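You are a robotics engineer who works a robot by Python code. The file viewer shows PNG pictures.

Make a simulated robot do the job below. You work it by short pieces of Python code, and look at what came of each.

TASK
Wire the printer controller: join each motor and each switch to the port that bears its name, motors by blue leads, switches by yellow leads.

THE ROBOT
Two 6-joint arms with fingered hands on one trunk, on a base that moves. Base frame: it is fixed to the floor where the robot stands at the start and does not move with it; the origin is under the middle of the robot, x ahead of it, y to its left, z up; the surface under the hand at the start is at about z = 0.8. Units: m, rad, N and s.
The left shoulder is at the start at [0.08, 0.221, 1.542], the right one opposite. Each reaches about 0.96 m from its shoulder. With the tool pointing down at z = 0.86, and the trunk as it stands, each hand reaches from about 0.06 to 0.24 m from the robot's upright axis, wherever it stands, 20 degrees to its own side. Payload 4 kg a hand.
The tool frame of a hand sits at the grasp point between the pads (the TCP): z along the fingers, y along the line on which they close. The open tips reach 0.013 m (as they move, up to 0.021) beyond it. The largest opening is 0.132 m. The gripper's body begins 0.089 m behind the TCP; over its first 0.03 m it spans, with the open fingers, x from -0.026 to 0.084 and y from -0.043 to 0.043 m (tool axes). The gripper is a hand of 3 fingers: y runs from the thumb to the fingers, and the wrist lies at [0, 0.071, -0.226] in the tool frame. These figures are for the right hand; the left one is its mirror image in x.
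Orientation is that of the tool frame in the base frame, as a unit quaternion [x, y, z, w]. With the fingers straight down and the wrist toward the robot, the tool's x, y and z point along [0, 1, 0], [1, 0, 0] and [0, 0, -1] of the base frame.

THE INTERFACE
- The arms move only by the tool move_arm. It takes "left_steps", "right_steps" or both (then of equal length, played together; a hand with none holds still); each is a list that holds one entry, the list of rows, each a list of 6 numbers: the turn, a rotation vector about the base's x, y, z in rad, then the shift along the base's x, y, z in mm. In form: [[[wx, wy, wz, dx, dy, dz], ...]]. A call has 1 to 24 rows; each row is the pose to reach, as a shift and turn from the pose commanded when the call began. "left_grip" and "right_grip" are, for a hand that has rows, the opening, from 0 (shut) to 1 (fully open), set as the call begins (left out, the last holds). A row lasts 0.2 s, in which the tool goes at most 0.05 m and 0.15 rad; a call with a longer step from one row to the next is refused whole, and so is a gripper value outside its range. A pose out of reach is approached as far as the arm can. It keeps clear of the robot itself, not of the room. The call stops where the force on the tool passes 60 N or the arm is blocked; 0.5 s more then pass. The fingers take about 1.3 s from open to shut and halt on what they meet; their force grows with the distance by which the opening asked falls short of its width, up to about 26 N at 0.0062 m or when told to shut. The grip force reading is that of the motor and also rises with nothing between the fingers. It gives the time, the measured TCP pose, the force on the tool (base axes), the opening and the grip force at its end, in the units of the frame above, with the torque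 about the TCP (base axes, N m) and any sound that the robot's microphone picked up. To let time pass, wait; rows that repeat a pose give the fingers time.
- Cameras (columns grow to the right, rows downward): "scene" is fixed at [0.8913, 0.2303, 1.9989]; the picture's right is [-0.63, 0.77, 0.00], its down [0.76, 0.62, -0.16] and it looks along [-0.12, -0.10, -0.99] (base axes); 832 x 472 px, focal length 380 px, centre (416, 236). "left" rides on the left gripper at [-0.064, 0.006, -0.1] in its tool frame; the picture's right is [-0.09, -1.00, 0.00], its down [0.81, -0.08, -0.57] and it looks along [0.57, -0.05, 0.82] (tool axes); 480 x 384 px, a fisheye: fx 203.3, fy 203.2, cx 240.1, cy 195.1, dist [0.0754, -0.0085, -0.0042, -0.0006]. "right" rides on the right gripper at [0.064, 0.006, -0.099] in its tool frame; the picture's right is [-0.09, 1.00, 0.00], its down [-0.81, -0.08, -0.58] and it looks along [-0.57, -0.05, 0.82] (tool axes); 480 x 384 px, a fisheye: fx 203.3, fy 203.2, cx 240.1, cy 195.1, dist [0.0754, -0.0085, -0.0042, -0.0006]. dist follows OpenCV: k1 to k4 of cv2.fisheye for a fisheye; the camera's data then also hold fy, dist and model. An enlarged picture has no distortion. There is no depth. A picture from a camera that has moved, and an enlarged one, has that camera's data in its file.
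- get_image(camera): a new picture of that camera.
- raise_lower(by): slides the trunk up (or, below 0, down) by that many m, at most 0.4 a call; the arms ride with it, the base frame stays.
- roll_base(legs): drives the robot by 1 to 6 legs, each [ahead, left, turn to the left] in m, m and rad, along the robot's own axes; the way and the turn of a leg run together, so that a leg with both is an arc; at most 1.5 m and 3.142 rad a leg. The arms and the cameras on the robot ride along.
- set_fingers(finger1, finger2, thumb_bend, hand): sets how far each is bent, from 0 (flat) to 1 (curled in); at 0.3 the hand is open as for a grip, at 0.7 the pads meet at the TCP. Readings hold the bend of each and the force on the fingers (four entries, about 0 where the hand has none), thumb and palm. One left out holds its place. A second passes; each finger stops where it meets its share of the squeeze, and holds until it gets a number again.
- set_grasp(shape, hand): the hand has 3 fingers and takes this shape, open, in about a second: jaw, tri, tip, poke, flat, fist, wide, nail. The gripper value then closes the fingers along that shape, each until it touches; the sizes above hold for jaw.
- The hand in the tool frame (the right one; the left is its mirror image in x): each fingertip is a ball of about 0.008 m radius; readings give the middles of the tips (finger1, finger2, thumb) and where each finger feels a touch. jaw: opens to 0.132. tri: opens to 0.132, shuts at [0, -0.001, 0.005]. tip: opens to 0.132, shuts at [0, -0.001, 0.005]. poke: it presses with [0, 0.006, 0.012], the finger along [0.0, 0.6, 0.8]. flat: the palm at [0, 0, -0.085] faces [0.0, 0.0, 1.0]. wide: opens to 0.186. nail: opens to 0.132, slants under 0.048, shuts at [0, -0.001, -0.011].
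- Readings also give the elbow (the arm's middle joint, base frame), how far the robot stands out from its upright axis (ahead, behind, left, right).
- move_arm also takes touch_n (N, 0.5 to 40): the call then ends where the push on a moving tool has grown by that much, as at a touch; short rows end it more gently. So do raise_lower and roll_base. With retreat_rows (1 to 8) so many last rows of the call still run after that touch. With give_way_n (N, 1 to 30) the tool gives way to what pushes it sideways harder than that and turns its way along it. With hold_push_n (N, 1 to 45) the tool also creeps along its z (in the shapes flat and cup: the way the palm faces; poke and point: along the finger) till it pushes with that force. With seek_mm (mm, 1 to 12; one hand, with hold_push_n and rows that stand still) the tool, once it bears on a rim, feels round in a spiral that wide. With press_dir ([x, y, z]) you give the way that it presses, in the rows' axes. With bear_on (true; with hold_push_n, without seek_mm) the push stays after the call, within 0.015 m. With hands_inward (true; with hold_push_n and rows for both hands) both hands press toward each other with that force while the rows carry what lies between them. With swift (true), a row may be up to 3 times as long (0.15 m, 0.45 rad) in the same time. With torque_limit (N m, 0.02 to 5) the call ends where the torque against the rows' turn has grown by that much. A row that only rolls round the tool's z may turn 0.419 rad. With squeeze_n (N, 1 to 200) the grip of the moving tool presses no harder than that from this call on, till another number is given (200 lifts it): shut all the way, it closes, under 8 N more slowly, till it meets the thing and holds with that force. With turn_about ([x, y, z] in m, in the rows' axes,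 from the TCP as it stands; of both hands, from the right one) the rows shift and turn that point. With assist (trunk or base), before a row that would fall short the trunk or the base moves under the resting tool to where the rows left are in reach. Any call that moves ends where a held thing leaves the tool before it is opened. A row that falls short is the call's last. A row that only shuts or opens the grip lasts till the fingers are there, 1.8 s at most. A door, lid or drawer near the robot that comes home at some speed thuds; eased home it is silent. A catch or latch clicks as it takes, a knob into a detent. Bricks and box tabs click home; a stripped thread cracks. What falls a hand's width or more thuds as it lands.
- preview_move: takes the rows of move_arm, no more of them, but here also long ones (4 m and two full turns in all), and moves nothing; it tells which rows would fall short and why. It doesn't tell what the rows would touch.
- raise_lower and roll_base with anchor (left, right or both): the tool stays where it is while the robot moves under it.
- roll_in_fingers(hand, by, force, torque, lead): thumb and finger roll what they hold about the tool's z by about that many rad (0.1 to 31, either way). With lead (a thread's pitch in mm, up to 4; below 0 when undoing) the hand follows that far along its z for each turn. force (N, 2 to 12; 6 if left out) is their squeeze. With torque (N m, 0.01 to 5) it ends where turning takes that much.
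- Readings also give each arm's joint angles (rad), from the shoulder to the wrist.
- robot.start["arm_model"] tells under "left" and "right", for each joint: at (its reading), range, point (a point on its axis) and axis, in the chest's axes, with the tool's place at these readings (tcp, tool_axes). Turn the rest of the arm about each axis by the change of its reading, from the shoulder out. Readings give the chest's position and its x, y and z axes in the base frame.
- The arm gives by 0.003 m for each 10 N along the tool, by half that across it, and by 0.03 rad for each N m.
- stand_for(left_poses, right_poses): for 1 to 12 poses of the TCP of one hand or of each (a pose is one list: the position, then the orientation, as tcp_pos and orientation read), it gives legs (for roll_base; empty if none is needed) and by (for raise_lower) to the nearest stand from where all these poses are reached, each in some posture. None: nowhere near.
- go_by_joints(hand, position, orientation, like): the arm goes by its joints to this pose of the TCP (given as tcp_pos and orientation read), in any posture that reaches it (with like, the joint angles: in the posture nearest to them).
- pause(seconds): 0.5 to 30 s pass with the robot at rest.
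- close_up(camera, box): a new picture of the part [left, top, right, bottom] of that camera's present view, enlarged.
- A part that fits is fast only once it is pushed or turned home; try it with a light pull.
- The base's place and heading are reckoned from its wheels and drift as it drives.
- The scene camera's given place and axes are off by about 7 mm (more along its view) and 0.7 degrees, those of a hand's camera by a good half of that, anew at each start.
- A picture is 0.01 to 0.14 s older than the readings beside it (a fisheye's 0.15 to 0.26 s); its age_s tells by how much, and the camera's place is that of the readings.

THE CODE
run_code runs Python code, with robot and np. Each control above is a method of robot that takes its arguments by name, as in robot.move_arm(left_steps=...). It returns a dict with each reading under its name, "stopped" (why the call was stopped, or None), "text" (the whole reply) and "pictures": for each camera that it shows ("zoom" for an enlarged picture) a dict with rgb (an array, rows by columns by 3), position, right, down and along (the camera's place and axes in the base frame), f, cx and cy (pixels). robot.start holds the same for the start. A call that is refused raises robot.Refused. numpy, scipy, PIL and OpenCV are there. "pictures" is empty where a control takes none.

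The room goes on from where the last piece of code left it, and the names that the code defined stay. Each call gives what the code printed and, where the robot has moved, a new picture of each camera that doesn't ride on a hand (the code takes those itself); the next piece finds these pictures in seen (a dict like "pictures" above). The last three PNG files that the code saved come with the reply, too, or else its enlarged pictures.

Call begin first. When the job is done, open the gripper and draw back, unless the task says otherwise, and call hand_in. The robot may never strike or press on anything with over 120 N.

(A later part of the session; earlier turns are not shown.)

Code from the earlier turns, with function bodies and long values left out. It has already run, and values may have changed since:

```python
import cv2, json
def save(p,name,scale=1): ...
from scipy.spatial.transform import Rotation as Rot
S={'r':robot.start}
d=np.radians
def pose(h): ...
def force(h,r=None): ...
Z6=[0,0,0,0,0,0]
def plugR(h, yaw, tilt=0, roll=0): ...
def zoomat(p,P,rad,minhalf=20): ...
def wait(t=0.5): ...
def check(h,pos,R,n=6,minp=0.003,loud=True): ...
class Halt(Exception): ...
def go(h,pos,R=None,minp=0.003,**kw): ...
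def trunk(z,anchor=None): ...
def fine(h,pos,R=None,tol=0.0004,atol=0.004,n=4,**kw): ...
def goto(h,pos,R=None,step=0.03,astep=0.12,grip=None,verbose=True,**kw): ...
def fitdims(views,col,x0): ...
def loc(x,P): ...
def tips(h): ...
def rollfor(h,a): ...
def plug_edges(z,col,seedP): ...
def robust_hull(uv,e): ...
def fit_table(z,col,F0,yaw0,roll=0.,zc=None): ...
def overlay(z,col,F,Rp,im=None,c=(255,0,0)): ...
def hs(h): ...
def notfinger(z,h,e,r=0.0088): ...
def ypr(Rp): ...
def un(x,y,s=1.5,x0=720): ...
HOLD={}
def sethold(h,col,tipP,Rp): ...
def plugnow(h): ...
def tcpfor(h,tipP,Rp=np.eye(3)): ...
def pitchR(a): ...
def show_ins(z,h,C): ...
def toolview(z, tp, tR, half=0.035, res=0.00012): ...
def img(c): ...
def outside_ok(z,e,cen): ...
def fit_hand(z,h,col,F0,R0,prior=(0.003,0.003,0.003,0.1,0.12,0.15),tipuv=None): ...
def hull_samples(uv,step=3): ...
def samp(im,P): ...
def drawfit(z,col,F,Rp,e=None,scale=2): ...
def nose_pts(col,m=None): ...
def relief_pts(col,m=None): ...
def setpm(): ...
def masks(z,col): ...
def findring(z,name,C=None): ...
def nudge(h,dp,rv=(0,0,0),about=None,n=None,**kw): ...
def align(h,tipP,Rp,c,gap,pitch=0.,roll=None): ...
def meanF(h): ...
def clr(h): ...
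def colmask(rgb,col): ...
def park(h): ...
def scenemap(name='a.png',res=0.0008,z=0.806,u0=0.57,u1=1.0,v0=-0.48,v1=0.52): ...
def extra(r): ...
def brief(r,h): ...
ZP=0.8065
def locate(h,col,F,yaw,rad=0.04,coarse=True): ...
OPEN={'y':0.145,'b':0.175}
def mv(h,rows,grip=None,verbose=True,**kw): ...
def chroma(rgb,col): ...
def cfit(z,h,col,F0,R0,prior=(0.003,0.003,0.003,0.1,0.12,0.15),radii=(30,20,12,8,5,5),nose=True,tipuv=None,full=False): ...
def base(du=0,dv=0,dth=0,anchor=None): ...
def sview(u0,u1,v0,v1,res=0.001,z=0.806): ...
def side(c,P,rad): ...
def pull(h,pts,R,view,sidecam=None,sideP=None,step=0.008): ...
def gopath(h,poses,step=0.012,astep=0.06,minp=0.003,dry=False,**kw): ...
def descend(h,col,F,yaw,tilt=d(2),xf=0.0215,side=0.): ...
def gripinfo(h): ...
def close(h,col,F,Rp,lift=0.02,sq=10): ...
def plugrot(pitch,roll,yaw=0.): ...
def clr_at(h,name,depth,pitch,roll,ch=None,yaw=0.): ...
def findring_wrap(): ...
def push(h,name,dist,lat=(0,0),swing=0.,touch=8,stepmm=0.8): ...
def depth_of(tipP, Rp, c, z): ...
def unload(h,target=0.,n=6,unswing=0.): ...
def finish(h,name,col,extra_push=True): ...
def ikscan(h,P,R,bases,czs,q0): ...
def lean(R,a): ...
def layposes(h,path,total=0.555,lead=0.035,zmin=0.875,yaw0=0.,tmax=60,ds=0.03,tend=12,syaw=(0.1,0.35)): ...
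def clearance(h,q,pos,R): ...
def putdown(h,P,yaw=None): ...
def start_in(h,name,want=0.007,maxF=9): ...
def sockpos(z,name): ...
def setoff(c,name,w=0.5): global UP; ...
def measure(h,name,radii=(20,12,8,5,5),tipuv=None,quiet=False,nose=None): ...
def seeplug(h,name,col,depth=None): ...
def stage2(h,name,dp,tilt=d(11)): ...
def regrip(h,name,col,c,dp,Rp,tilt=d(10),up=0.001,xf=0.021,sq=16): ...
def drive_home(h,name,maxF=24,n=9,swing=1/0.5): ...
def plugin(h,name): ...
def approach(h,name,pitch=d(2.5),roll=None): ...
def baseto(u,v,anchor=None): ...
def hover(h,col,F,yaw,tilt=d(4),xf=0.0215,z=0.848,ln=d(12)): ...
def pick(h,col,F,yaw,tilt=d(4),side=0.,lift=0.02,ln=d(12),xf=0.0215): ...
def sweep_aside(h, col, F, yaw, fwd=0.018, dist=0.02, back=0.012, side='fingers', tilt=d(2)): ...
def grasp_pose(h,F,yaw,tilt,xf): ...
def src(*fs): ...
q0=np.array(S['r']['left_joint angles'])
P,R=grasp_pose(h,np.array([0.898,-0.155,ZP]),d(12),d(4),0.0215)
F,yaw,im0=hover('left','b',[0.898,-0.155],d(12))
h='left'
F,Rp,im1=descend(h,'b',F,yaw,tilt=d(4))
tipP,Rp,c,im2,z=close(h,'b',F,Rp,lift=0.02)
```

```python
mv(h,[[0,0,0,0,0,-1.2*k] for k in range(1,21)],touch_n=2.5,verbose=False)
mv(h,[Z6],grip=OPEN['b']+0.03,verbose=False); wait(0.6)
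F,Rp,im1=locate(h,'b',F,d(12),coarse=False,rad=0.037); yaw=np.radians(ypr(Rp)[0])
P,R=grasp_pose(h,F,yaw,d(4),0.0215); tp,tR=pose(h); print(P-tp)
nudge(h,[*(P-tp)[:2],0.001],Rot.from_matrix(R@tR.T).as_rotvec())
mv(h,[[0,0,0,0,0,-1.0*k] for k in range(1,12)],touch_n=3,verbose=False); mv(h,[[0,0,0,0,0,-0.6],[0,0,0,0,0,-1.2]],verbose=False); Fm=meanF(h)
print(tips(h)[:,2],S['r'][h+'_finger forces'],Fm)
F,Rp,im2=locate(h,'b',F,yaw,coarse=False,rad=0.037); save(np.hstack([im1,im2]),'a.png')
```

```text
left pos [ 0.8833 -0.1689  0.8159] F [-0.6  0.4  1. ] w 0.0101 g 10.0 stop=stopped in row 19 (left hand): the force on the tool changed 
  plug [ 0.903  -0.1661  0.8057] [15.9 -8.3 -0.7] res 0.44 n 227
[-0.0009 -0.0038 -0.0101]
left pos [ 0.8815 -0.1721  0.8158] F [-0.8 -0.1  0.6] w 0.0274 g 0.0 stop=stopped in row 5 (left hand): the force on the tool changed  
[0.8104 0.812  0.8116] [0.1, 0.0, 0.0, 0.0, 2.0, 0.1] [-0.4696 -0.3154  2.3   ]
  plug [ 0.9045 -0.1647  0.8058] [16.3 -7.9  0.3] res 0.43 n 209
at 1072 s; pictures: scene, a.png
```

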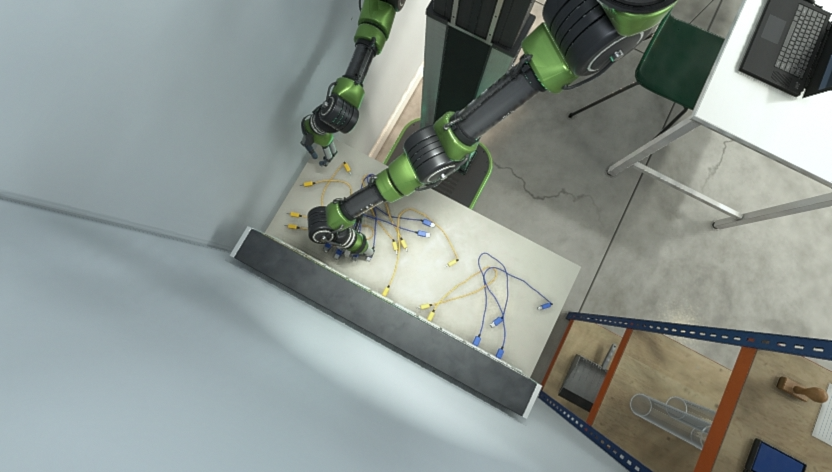

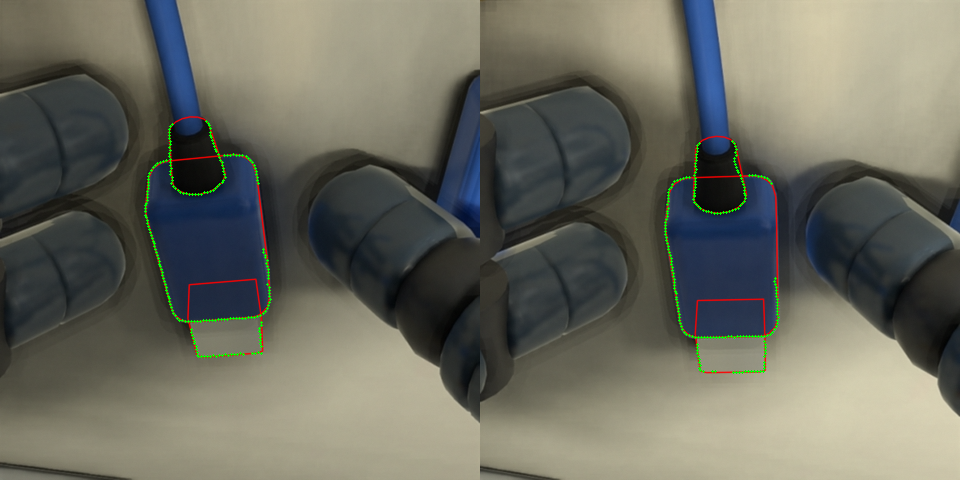

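```python
print({k:v for k,v in S['r'].items() if k.startswith('left') and ('touch' in k or 'finger' in k)})
p=img('left'); z=zoomat(p,F-[0.02,0,0],0.075); save(z['rgb'],'a.png')
```

```text
{'left_finger forces': [0.1, 0.0, 0.0, 0.0, 2.0, 0.1], 'left_fingertips': [[-0.012, 0.0215, 0.0048], [0.0122, 0.0218, 0.0049], [-0.0002, -0.0217, 0.0032]], 'left_touch': [None, None, [-0.0054, -0.0245, 0.0141]]}
at 1072 s; pictures: a.png
```

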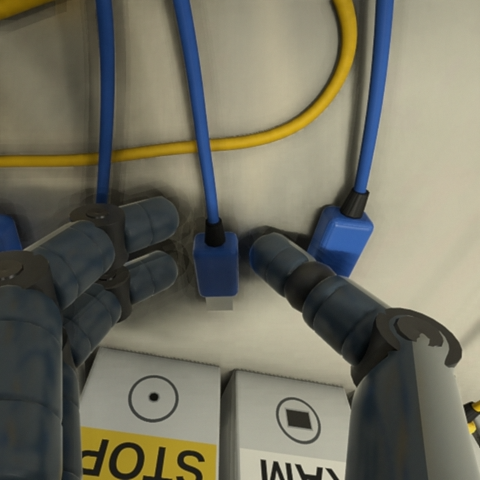

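```python
tipP,Rp,c,im2,z=close(h,'b',F,Rp,lift=0.02); save(im2,'a.png')
q0=np.array(S['r']['left_joint angles'])
for P,tl in [([0.74,-0.2,0.90],20),([0.72,-0.2,1.0],40),([0.70,-0.2,1.1],55),([0.70,-0.2,1.25],62),([0.70,-0.2,1.40],65)]:
    print(P,tl); ikscan(h,P,plugR(h,0,d(tl)),[(0.3,-0.12),(0.2,-0.12),(0.1,-0.12),(0.02,-0.12)],[1.5,1.58],q0)
```

```text
front-tcp [23.4  6.6 -8.4] ypr [16.6 -9.3  0.2] res 0.43 n 147
  w 0.0098 ff [ 4.2  6.3 10.9] tips in plug frame [[-37.3, -8.0, -2.6], [-14.4, -13.4, 1.5], [-21.7, 15.1, 0.5]]
[0.74, -0.2, 0.9] 20
(0.3, -0.12) ['1.50: 0.000/0.07', '1.58: 0.000/0.28']
(0.2, -0.12) ['1.50: 0.000/0.25', '1.58: 0.000/0.48']
(0.1, -0.12) ['1.50: 0.004/0.18', '1.58: 0.038/0.18']
(0.02, -0.12) ['1.50: 0.045/0.18', '1.58: 0.080/0.18']
[0.72, -0.2, 1.0] 40
(0.3, -0.12) ['1.50: 0.007/0.00', '1.58: 0.000/0.10']
(0.2, -0.12) ['1.50: 0.000/0.14', '1.58: 0.000/0.28']
(0.1, -0.12) ['1.50: 0.000/0.31', '1.58: 0.000/0.47']
(0.02, -0.12) ['1.50: 0.000/0.48', '1.58: 0.008/0.18']
[0.7, -0.2, 1.1] 55
(0.3, -0.12) ['1.50: 0.021/0.00', '1.58: 0.006/0.00']
(0.2, -0.12) ['1.50: 0.000/0.08', '1.58: 0.000/0.17']
(0.1, -0.12) ['1.50: 0.000/0.25', '1.58: 0.000/0.35']
(0.02, -0.12) ['1.50: 0.000/0.39', '1.58: 0.000/0.49']
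[0.7, -0.2, 1.25] 62
(0.3, -0.12) ['1.50: 0.026/0.00', '1.58: 0.022/0.00']
(0.2, -0.12) ['1.50: 0.000/0.04', '1.58: 0.000/0.08']
(0.1, -0.12) ['1.50: 0.000/0.19', '1.58: 0.000/0.25']
(0.02, -0.12) ['1.50: 0.000/0.30', '1.58: 0.000/0.37']
[0.7, -0.2, 1.4] 65
(0.3, -0.12) ['1.50: 0.008/0.00', '1.58: 0.018/0.00']
(0.2, -0.12) ['1.50: 0.000/0.05', '1.58: 0.000/0.05']
(0.1, -0.12) ['1.50: 0.000/0.14', '1.58: 0.000/0.18']
(0.02, -0.12) ['1.50: 0.000/0.24', '1.58: 0.000/0.28']
at 1075 s; pictures: scene, a.png
```

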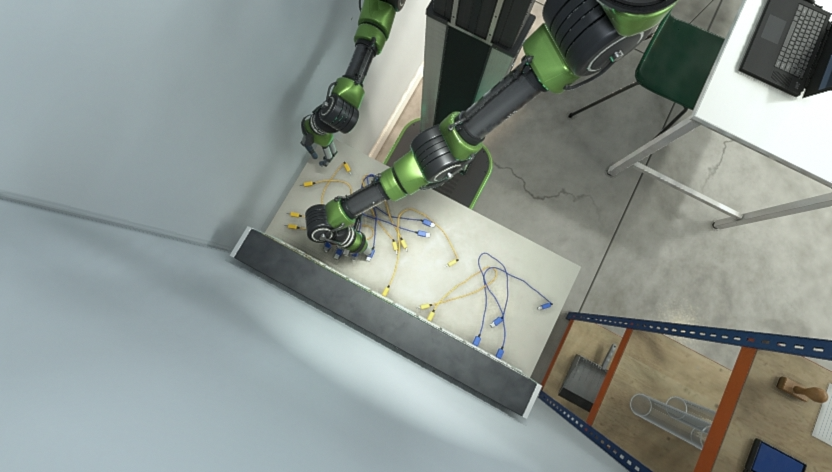

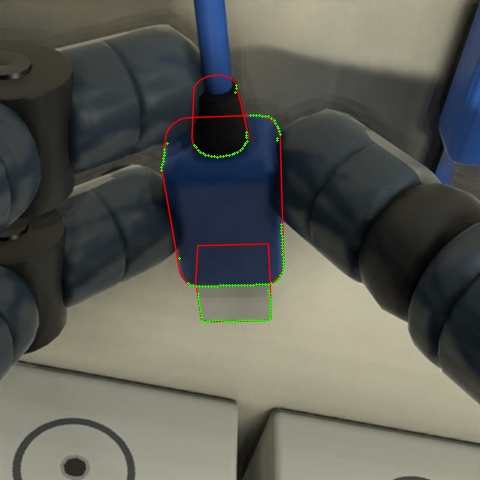

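```python
go(h,[0.86,-0.175,0.875],plugR(h,d(3),d(22)),step=0.008)
base(-0.09,0); trunk(1.58)
print(pose(h)[0],pose('right')[0])
go(h,[0.76,-0.19,0.97],plugR(h,0,d(42)),step=0.01)
base(-0.12,0,anchor='left'); wait(0.5)
print(pose(h)[0],pose('right')[0])
a=sview(0.58,0.98,-0.46,0.06,0.0008); b=side('right',[0.72,-0.2,0.86],0.17); save(np.hstack([a,cv2.resize(b,(a.shape[0],a.shape[0]))]),'a.png')
```

```text
base [ 0.2707 -0.1212  1.4972]  
[ 0.768  -0.1761  0.958 ] [ 0.5998 -0.3911  0.9756]
base [ 0.1467 -0.1195  1.5796]  
[ 0.7586 -0.1914  0.9714] [ 0.4781 -0.3906  0.9762]
at 1086 s; pictures: scene, a.png
```

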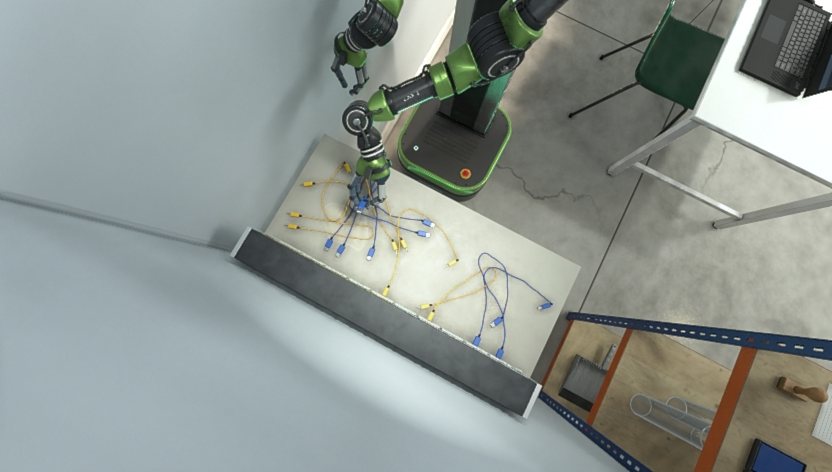

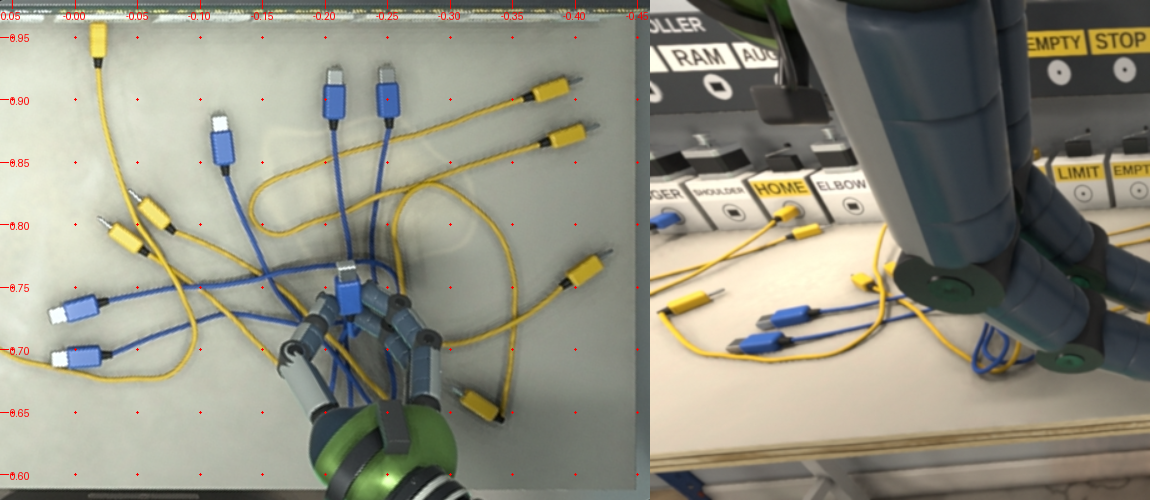

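```python
go('right',[0.53,-0.36,0.93],plugR('right',d(30),d(38)),grip=0.7); wait(0.6)
b=side('right',[0.72,-0.2,0.88],0.17); c=side('left',[0.70,-0.2,0.82],0.13); save(np.hstack([b,c]),'a.png',1.5)
```

```text
at 1089 s; pictures: scene, a.png
```

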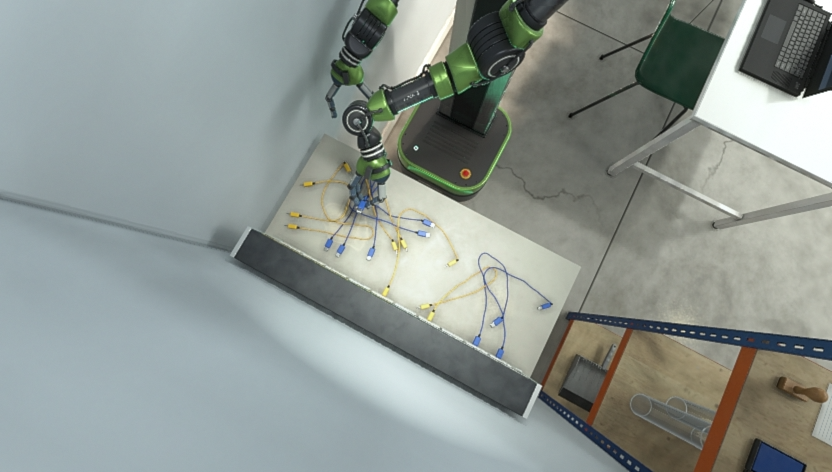

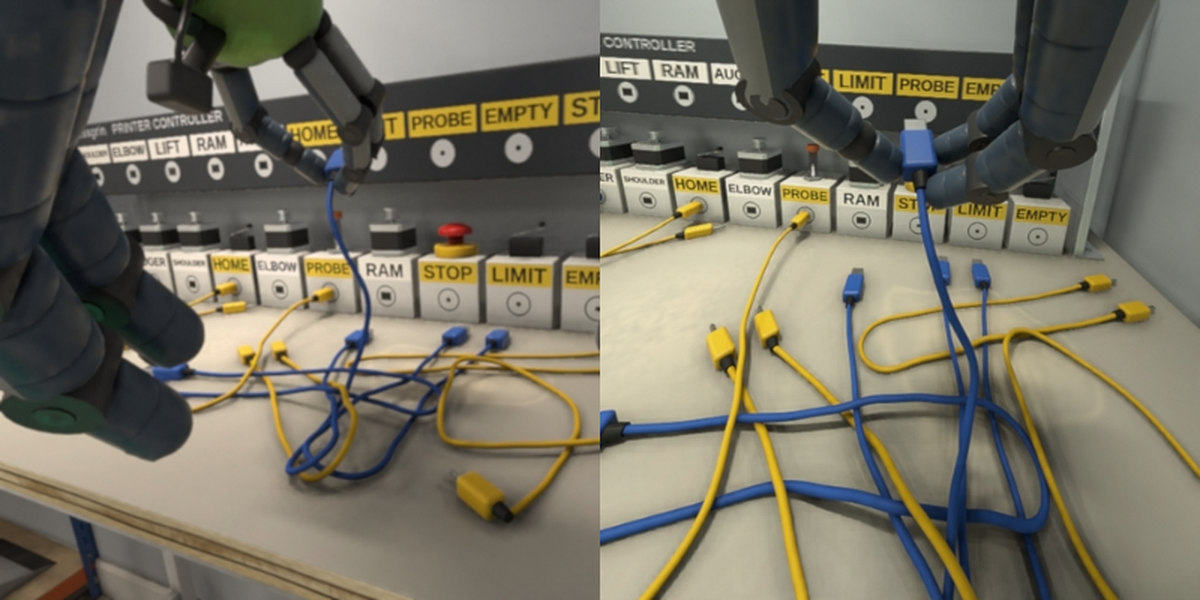

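```python
def lift_view(h,pts,o,step=0.008,rad=0.2,sideP=[0.72,-0.2,0.92]):
    V=[]
    for P,tl in pts:
        r=go(h,P,plugR(h,0,d(tl)),step=step,touch_n=3); wait(0.6)
        V.append(np.vstack([side(o,sideP,rad),side(h,[0.72,-0.2,0.82],0.17)]))
        if r['stopped']: break
    save(np.hstack(V),'a.png',1.1); print(pose(h)[0],force(h),S['r'][h+'_width'])
base(-0.07,0,anchor='left')
go('right',[0.55,-0.37,0.93],plugR('right',d(38),d(50)),grip=0.9)
lift_view(h,[([0.73,-0.19,1.03],50),([0.72,-0.19,1.09],55),([0.72,-0.19,1.15],58)],'right')
```

```text
base [ 0.089  -0.1188  1.5796]  ['cut short: leg 1']
[ 0.7202 -0.1911  1.1508] [-0.2173  0.4503 -0.3   ] 0.0098
at 1103 s; pictures: scene, a.png
```

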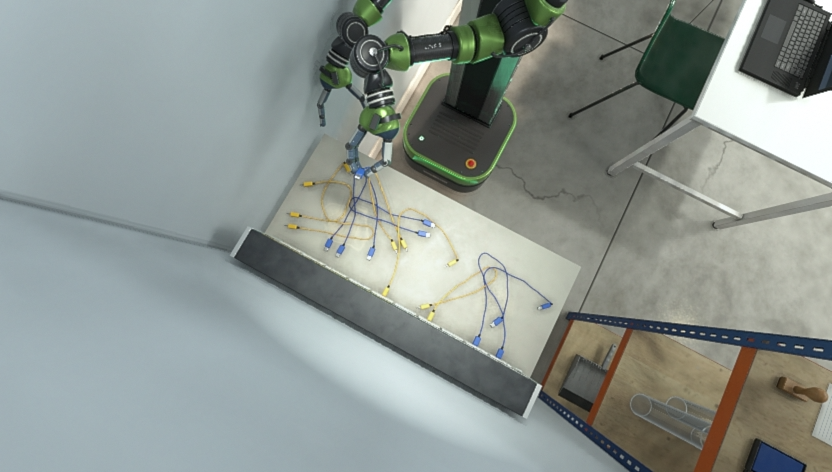

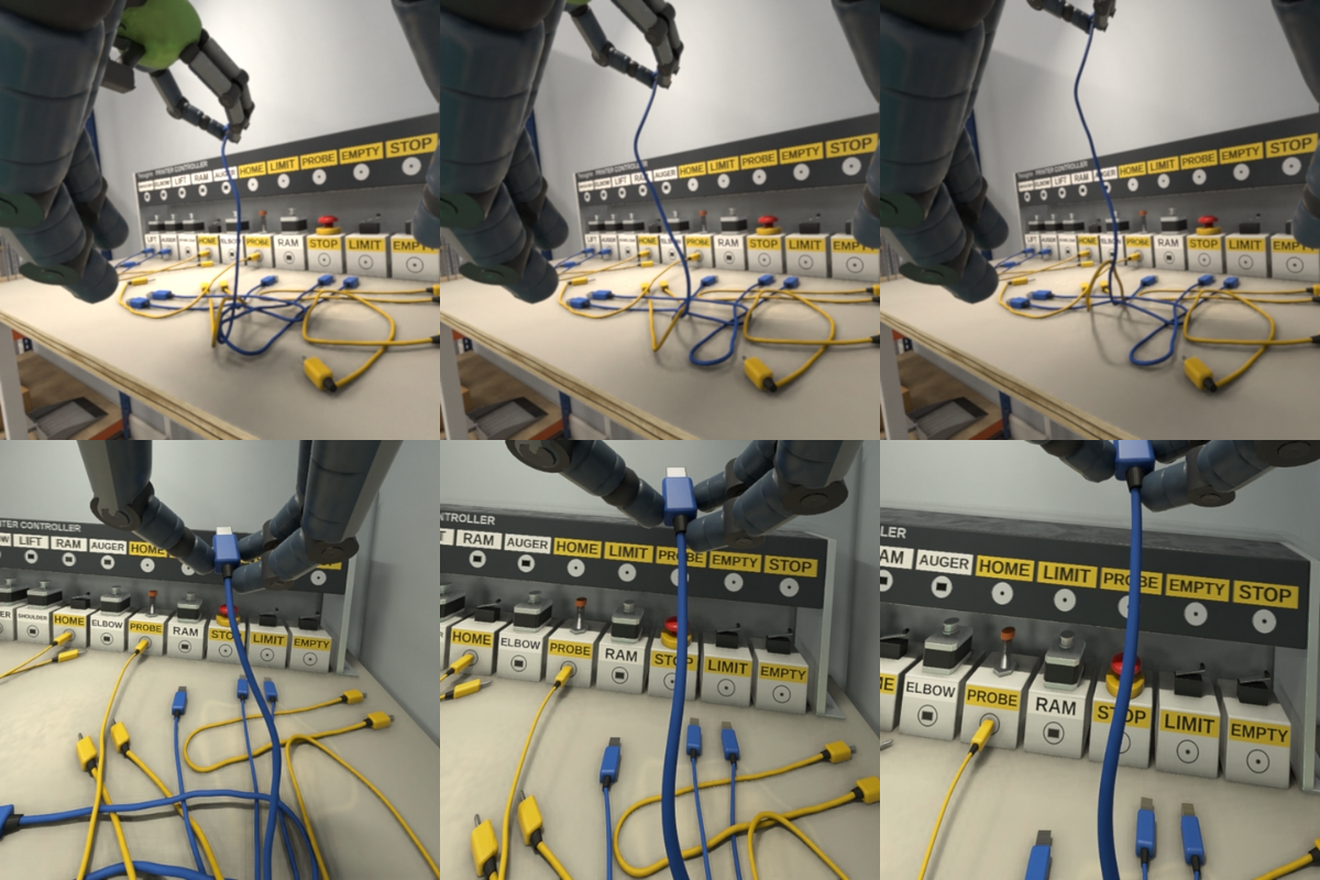

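```python
def lift_view(h,pts,o,step=0.008,rad=0.12,sideP=[0.73,-0.18,0.86],sv=(0.6,0.98,-0.36,0.04,0.001)):
    V=[]
    for P,tl in pts:
        r=go(h,P,plugR(h,0,d(tl)),step=step,touch_n=3); wait(0.6)
        V.append(np.vstack([side(o,sideP,rad),cv2.resize(sview(*sv),(400,380))]))
        if r['stopped']: break
    save(np.hstack(V),'a.png',1.1); print(pose(h)[0],force(h),S['r'][h+'_width'])
lift_view(h,[([0.72,-0.19,1.16],58),([0.72,-0.18,1.20],60),([0.72,-0.17,1.24],62)],'right')
```

```text
[ 0.72   -0.1689  1.2382] [ 0.1384 -0.3329 -1.2   ] 0.0099
at 1112 s; pictures: scene, a.png
```

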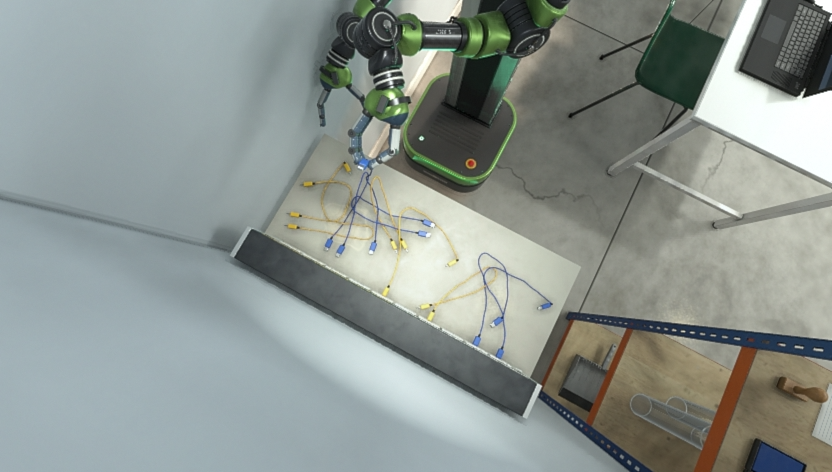

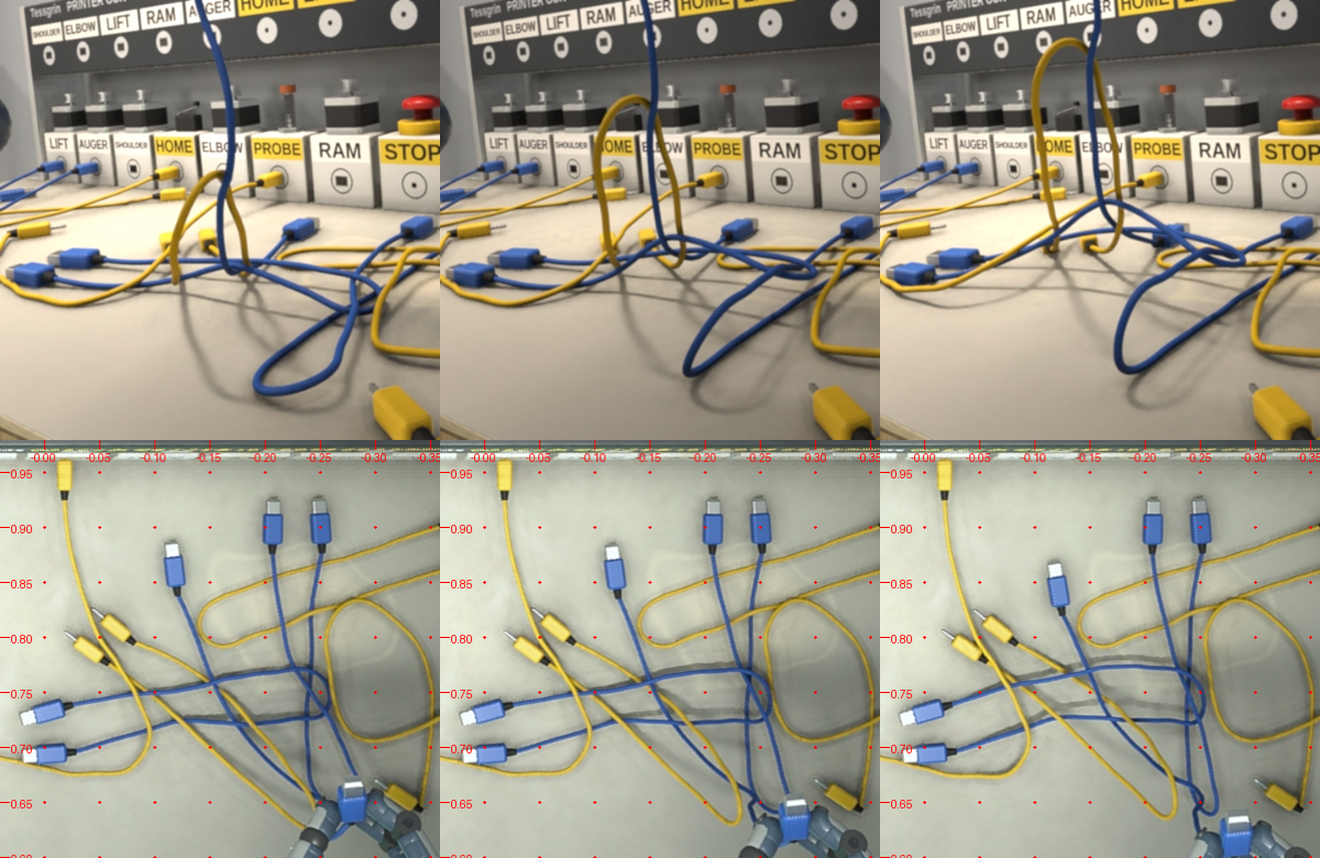

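```python
lift_view(h,[([0.70,-0.18,1.28],63),([0.68,-0.19,1.31],64),([0.67,-0.20,1.34],65)],'right',rad=0.14,sideP=[0.73,-0.18,0.89])
```

```text
[ 0.6709 -0.2003  1.3411] [ 0.2716  0.8638 -1.    ] 0.0099
at 1120 s; pictures: scene, a.png
```

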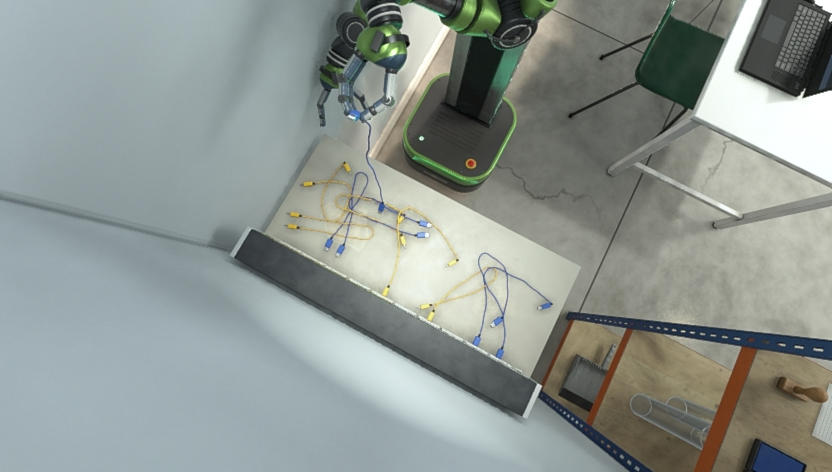

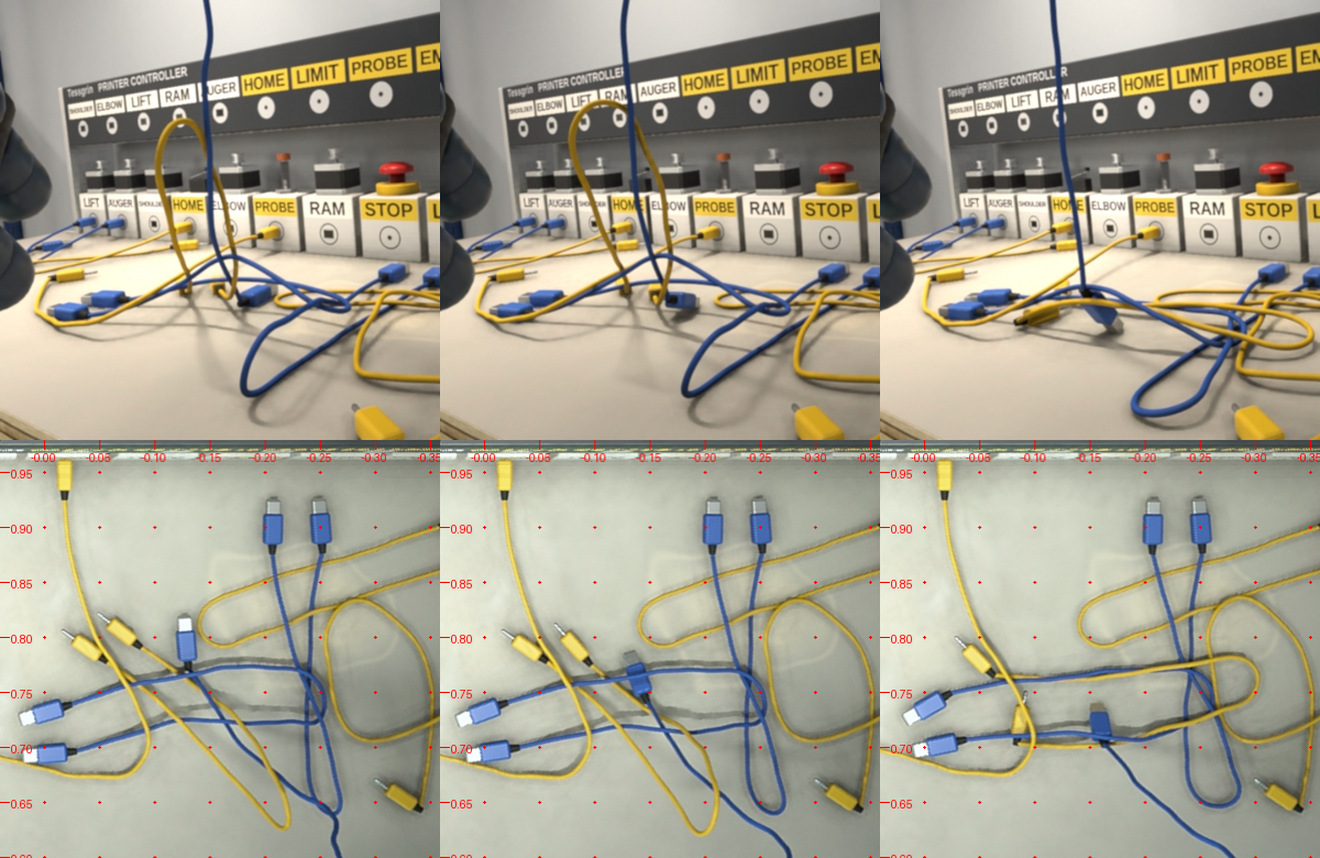

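```python
p=img('right'); z=zoomat(p,[0.715,-0.15,0.83],0.06); a=cv2.resize(np.rot90(z['rgb'],2).copy(),(600,600))
b=sview(0.64,0.80,-0.24,-0.06,0.0003); save(np.hstack([a,cv2.resize(b,(675,600))]),'a.png')
```

```text
at 1120 s; pictures: a.png
```

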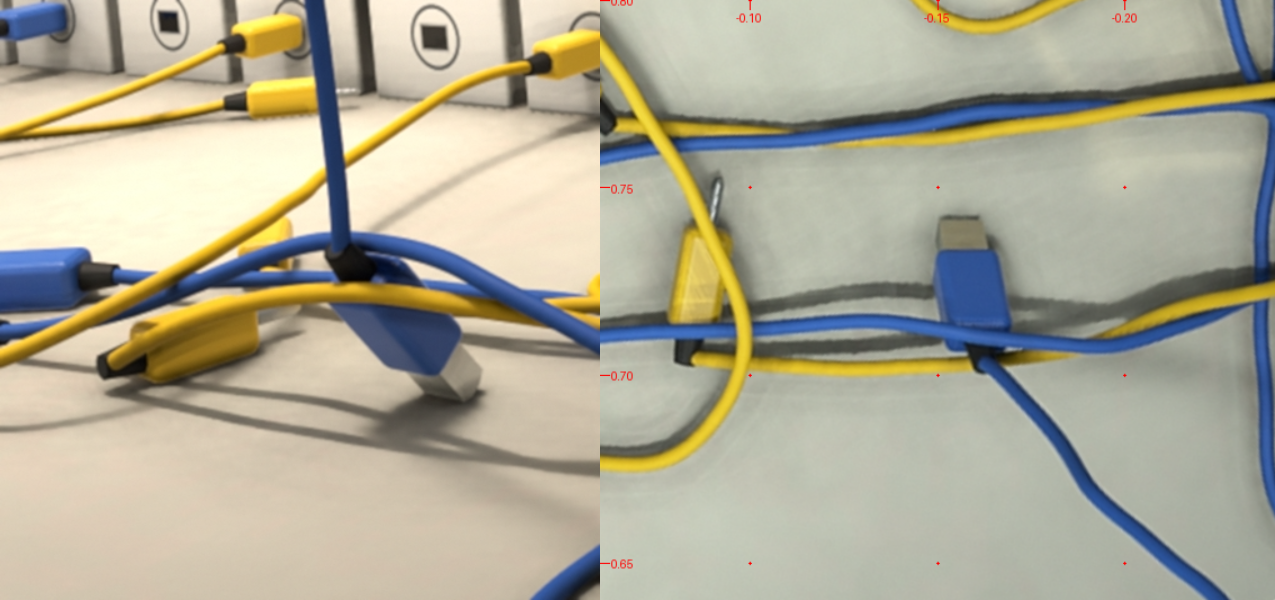

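```python
lift_view(h,[([0.665,-0.20,1.36],65),([0.66,-0.20,1.38],66),([0.66,-0.19,1.405],67)],'right',rad=0.09,sideP=[0.70,-0.16,0.85],step=0.006)
```

```text
CHECK FAIL left [ 0.665 -0.2    1.36 ] clear [0.3826 0.3781 0.1762] margin 0.16 q [-0.89  0.43  0.    1.86 -1.37 -1.84 -0.98]
Traceback (most recent call last):
  File "code129", line 1, in <module>
    lift_view(h,[([0.665,-0.20,1.36],65),([0.66,-0.20,1.38],66),([0.66,-0.19,1.405],67)],'right',rad=0.09,sideP=[0.70,-0.16,0.85],step=0.006)
    ~~~~~~~~~^^^^^^^^^^^^^^^^^^^^^^^^^^^^^^^^^^^^^^^^^^^^^^^^^^^^^^^^^^^^^^^^^^^^^^^^^^^^^^^^^^^^^^^^^^^^^^^^^^^^^^^^^^^^^^^^^^^^^^^^^^^^^^^^
  File "code126", line 4, in lift_view
    r=go(h,P,plugR(h,0,d(tl)),step=step,touch_n=3); wait(0.6)
  File "code27", line 35, in go
    if not check(h,pos,R,minp=minp): raise Halt('check')
                                     ^^^^^^^^^^^^^^^^^^^
Halt: check
at 1120 s; pictures: none, as the robot has not moved
```

```python
base(-0.06,0,anchor='left')
lift_view(h,[([0.665,-0.20,1.36],65),([0.66,-0.20,1.38],66),([0.66,-0.19,1.405],67)],'right',rad=0.09,sideP=[0.70,-0.16,0.85],step=0.006)
```

```text
base [ 0.0296 -0.1189  1.5797]  
[ 0.66   -0.1882  1.4047] [ 1.4929 -0.701  -1.4   ] 0.0099
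at 1129 s; pictures: scene, a.png
```

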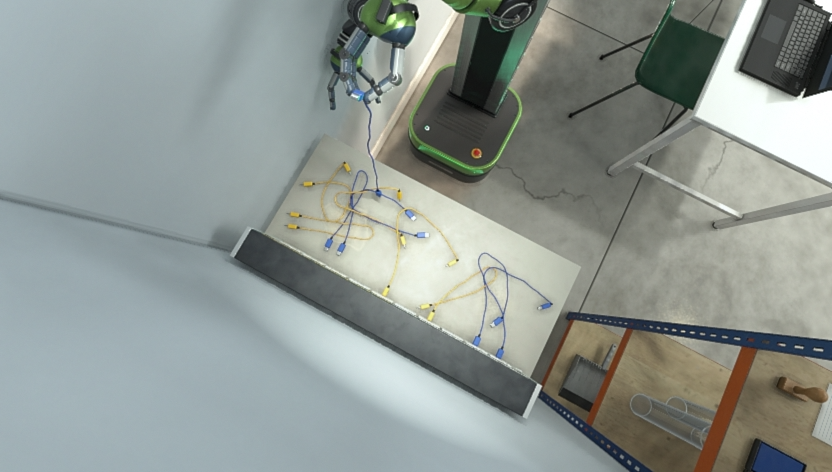

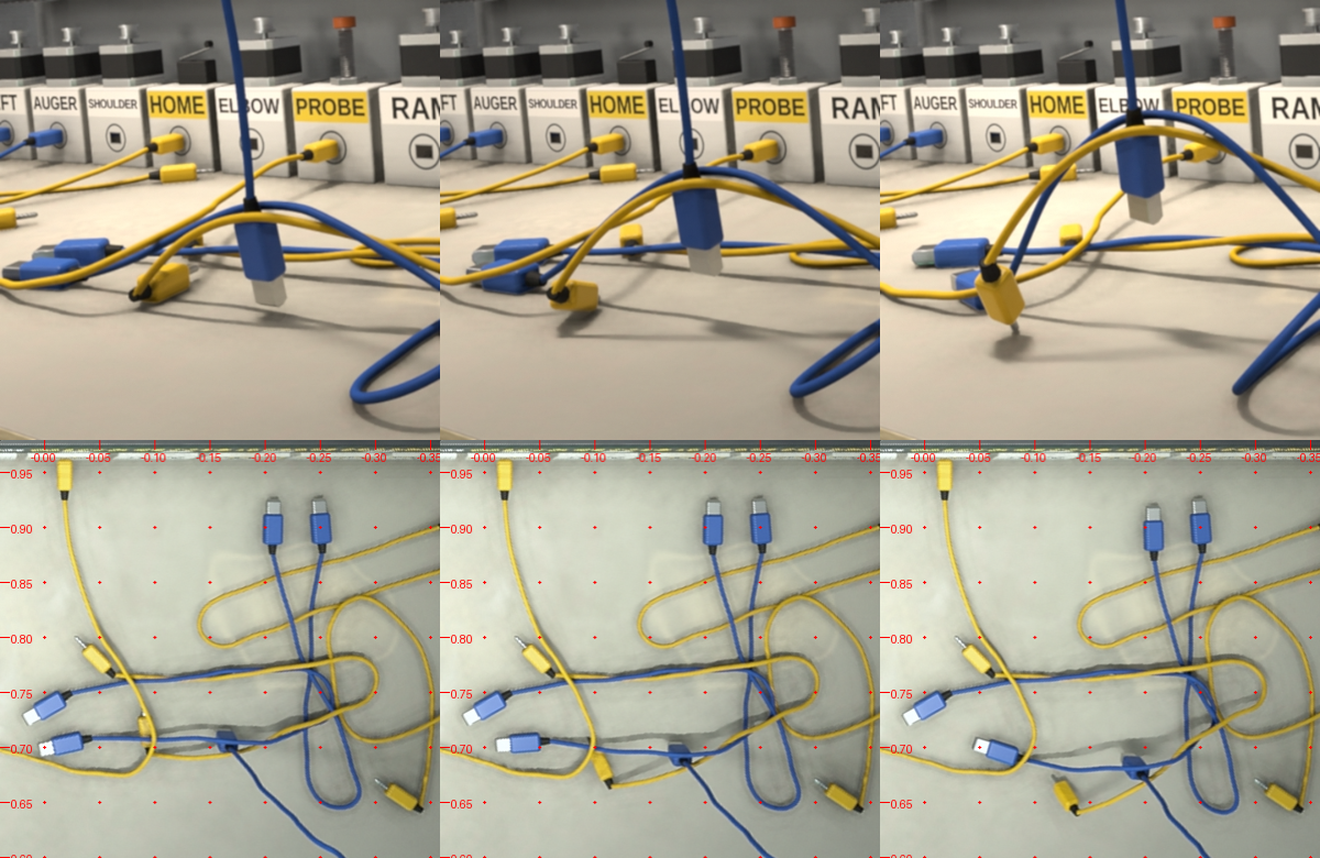

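```python
lift_view(h,[([0.68,-0.17,1.38],66),([0.71,-0.165,1.375],66),([0.74,-0.16,1.38],66)],'right',rad=0.09,sideP=[0.70,-0.16,0.85],step=0.006)
```

```text
[ 0.739  -0.1609  1.3794] [-0.2155 -0.0596 -0.4   ] 0.0099
at 1137 s; pictures: scene, a.png
```

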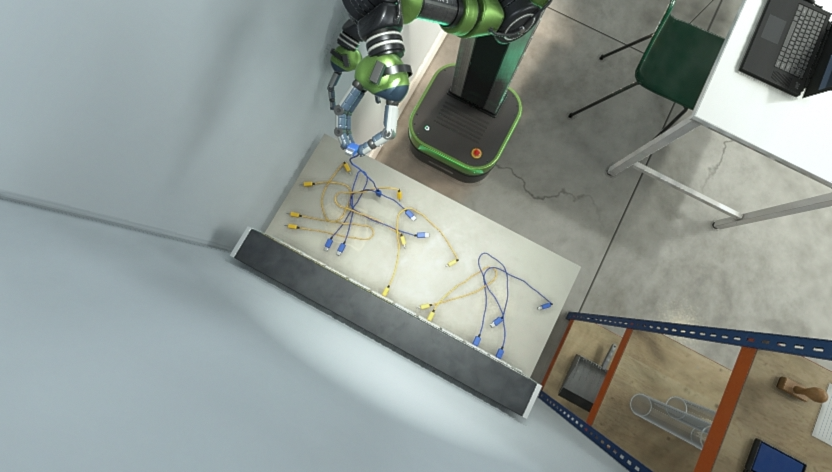

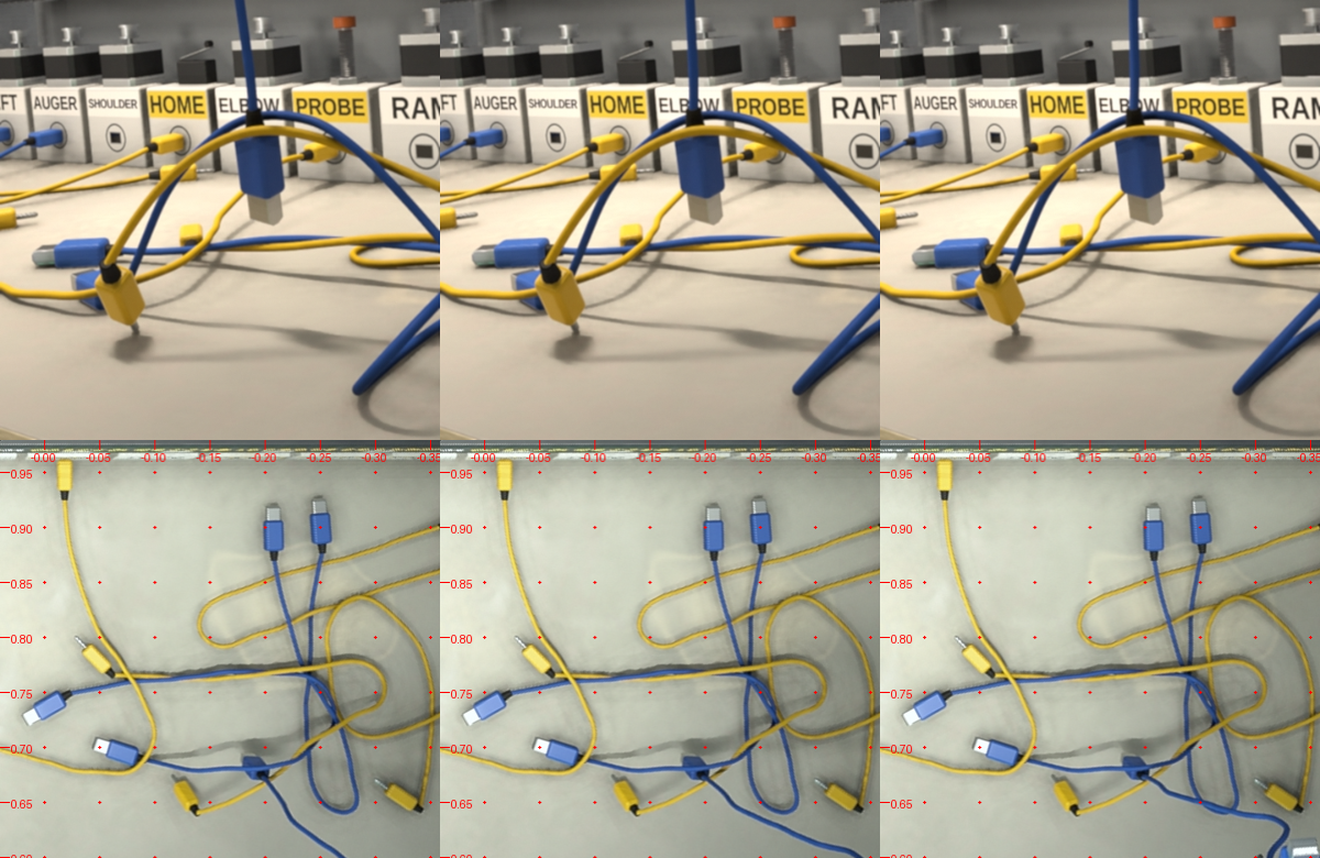

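```python
go(h,[0.70,-0.165,1.40],plugR(h,0,d(66)),step=0.008,touch_n=3)
Rr=plugR('right',d(20),d(50))
go('right',[0.62,-0.27,0.94],Rr,grip=0.0,step=0.02); go('right',[0.705,-0.215,0.925],Rr,step=0.012); wait(0.6)
a=side('right',[0.70,-0.19,0.87],0.07); b=sview(0.6,0.85,-0.33,-0.08,0.000625); save(np.hstack([a,cv2.resize(b,(400,400))]),'a.png',1.5)
```

```text
at 1146 s; pictures: scene, a.png
```

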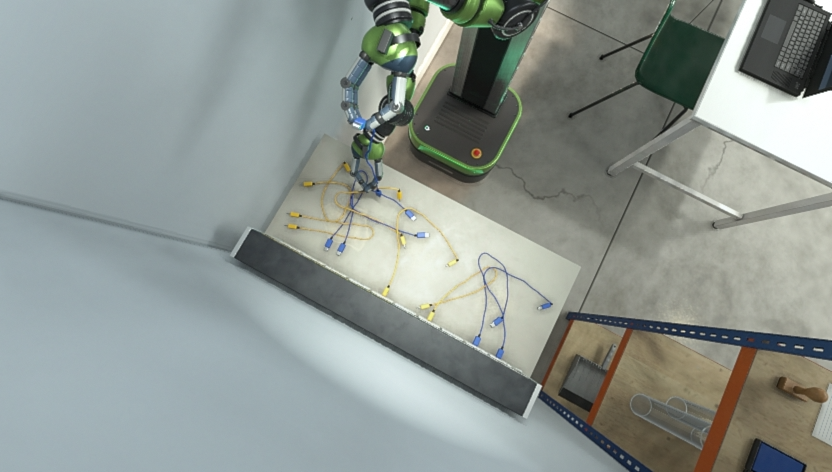

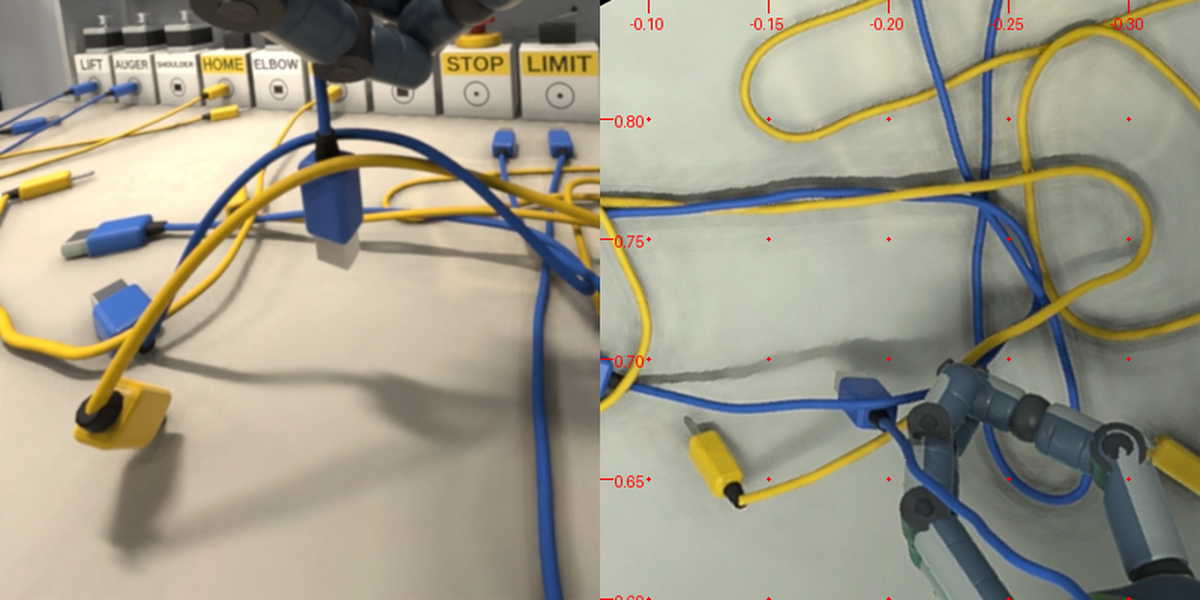

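```python
V=[]
for P in ([0.722,-0.208,0.91],[0.722,-0.208,0.86],[0.722,-0.208,0.835]):
    r=go('right',P,Rr,step=0.005,touch_n=3); wait(0.6)
    V.append(np.vstack([side('right',[0.70,-0.18,0.86],0.08),cv2.resize(sview(0.6,0.85,-0.33,-0.08,0.000625),(400,400))]))
    if r['stopped']: break
save(np.hstack(V),'a.png',1.1); print(force('left'))
```

```text
CHECK FAIL right [ 0.722 -0.208  0.86 ] clear [0.2283 0.0396 0.1447] margin 0.18 q [-0.32  0.57  0.    0.21 -1.7  -0.66  0.13]
Traceback (most recent call last):
  File "code133", line 3, in <module>
    r=go('right',P,Rr,step=0.005,touch_n=3); wait(0.6)
  File "code27", line 35, in go
    if not check(h,pos,R,minp=minp): raise Halt('check')
                                     ^^^^^^^^^^^^^^^^^^^
Halt: check
at 1151 s; pictures: scene, 1813_zoom.png, 1815_zoom.png
```

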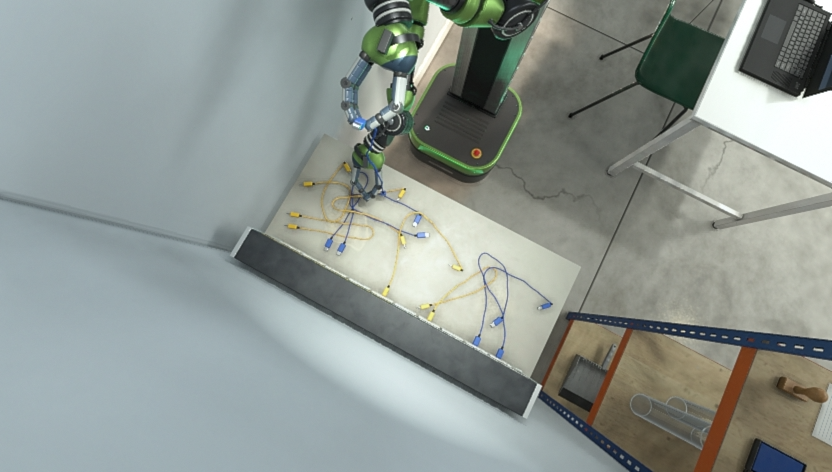

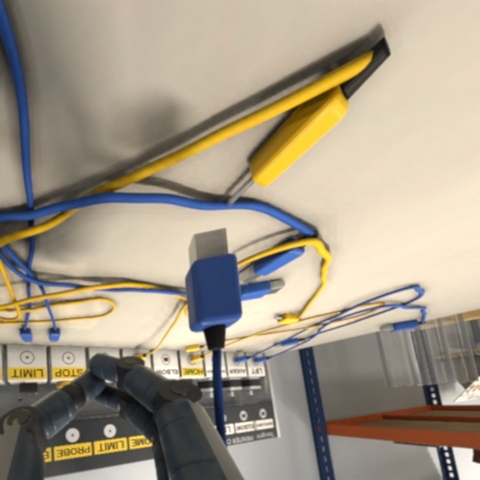

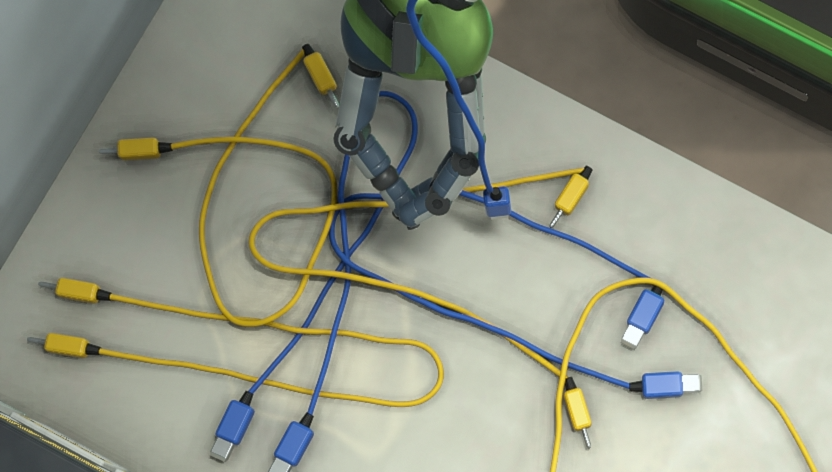

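```python
go('right',[0.64,-0.26,0.93],Rr,step=0.015); go('right',[0.50,-0.36,0.95],plugR('right',d(30),d(45)),step=0.03,grip=0.8); wait(0.6)
tipP,Rp,c,im,z=measure(h,None,radii=(40,30,20,12,8,5,5)); gripinfo(h)
print('in tool',ypr(plugR(h,0,0)@HOLD[h]['R']))
A=scenemap(None); save(np.hstack([A,cv2.resize(im,(A.shape[0],A.shape[0]))]),'a.png',0.9)
```

```text
front-tcp [19.3  3.5 16.1] ypr [ 14.1  52.  -10.4] res 0.32 n 129
  w 0.0099 ff [ 3.8  6.6 11.1] tips in plug frame [[-37.4, -9.4, -2.0], [-13.7, -13.4, 2.7], [-21.0, 15.0, 1.7]]
in tool [  8.9403 -12.9815   2.4991]
at 1161 s; pictures: scene, a.png
```

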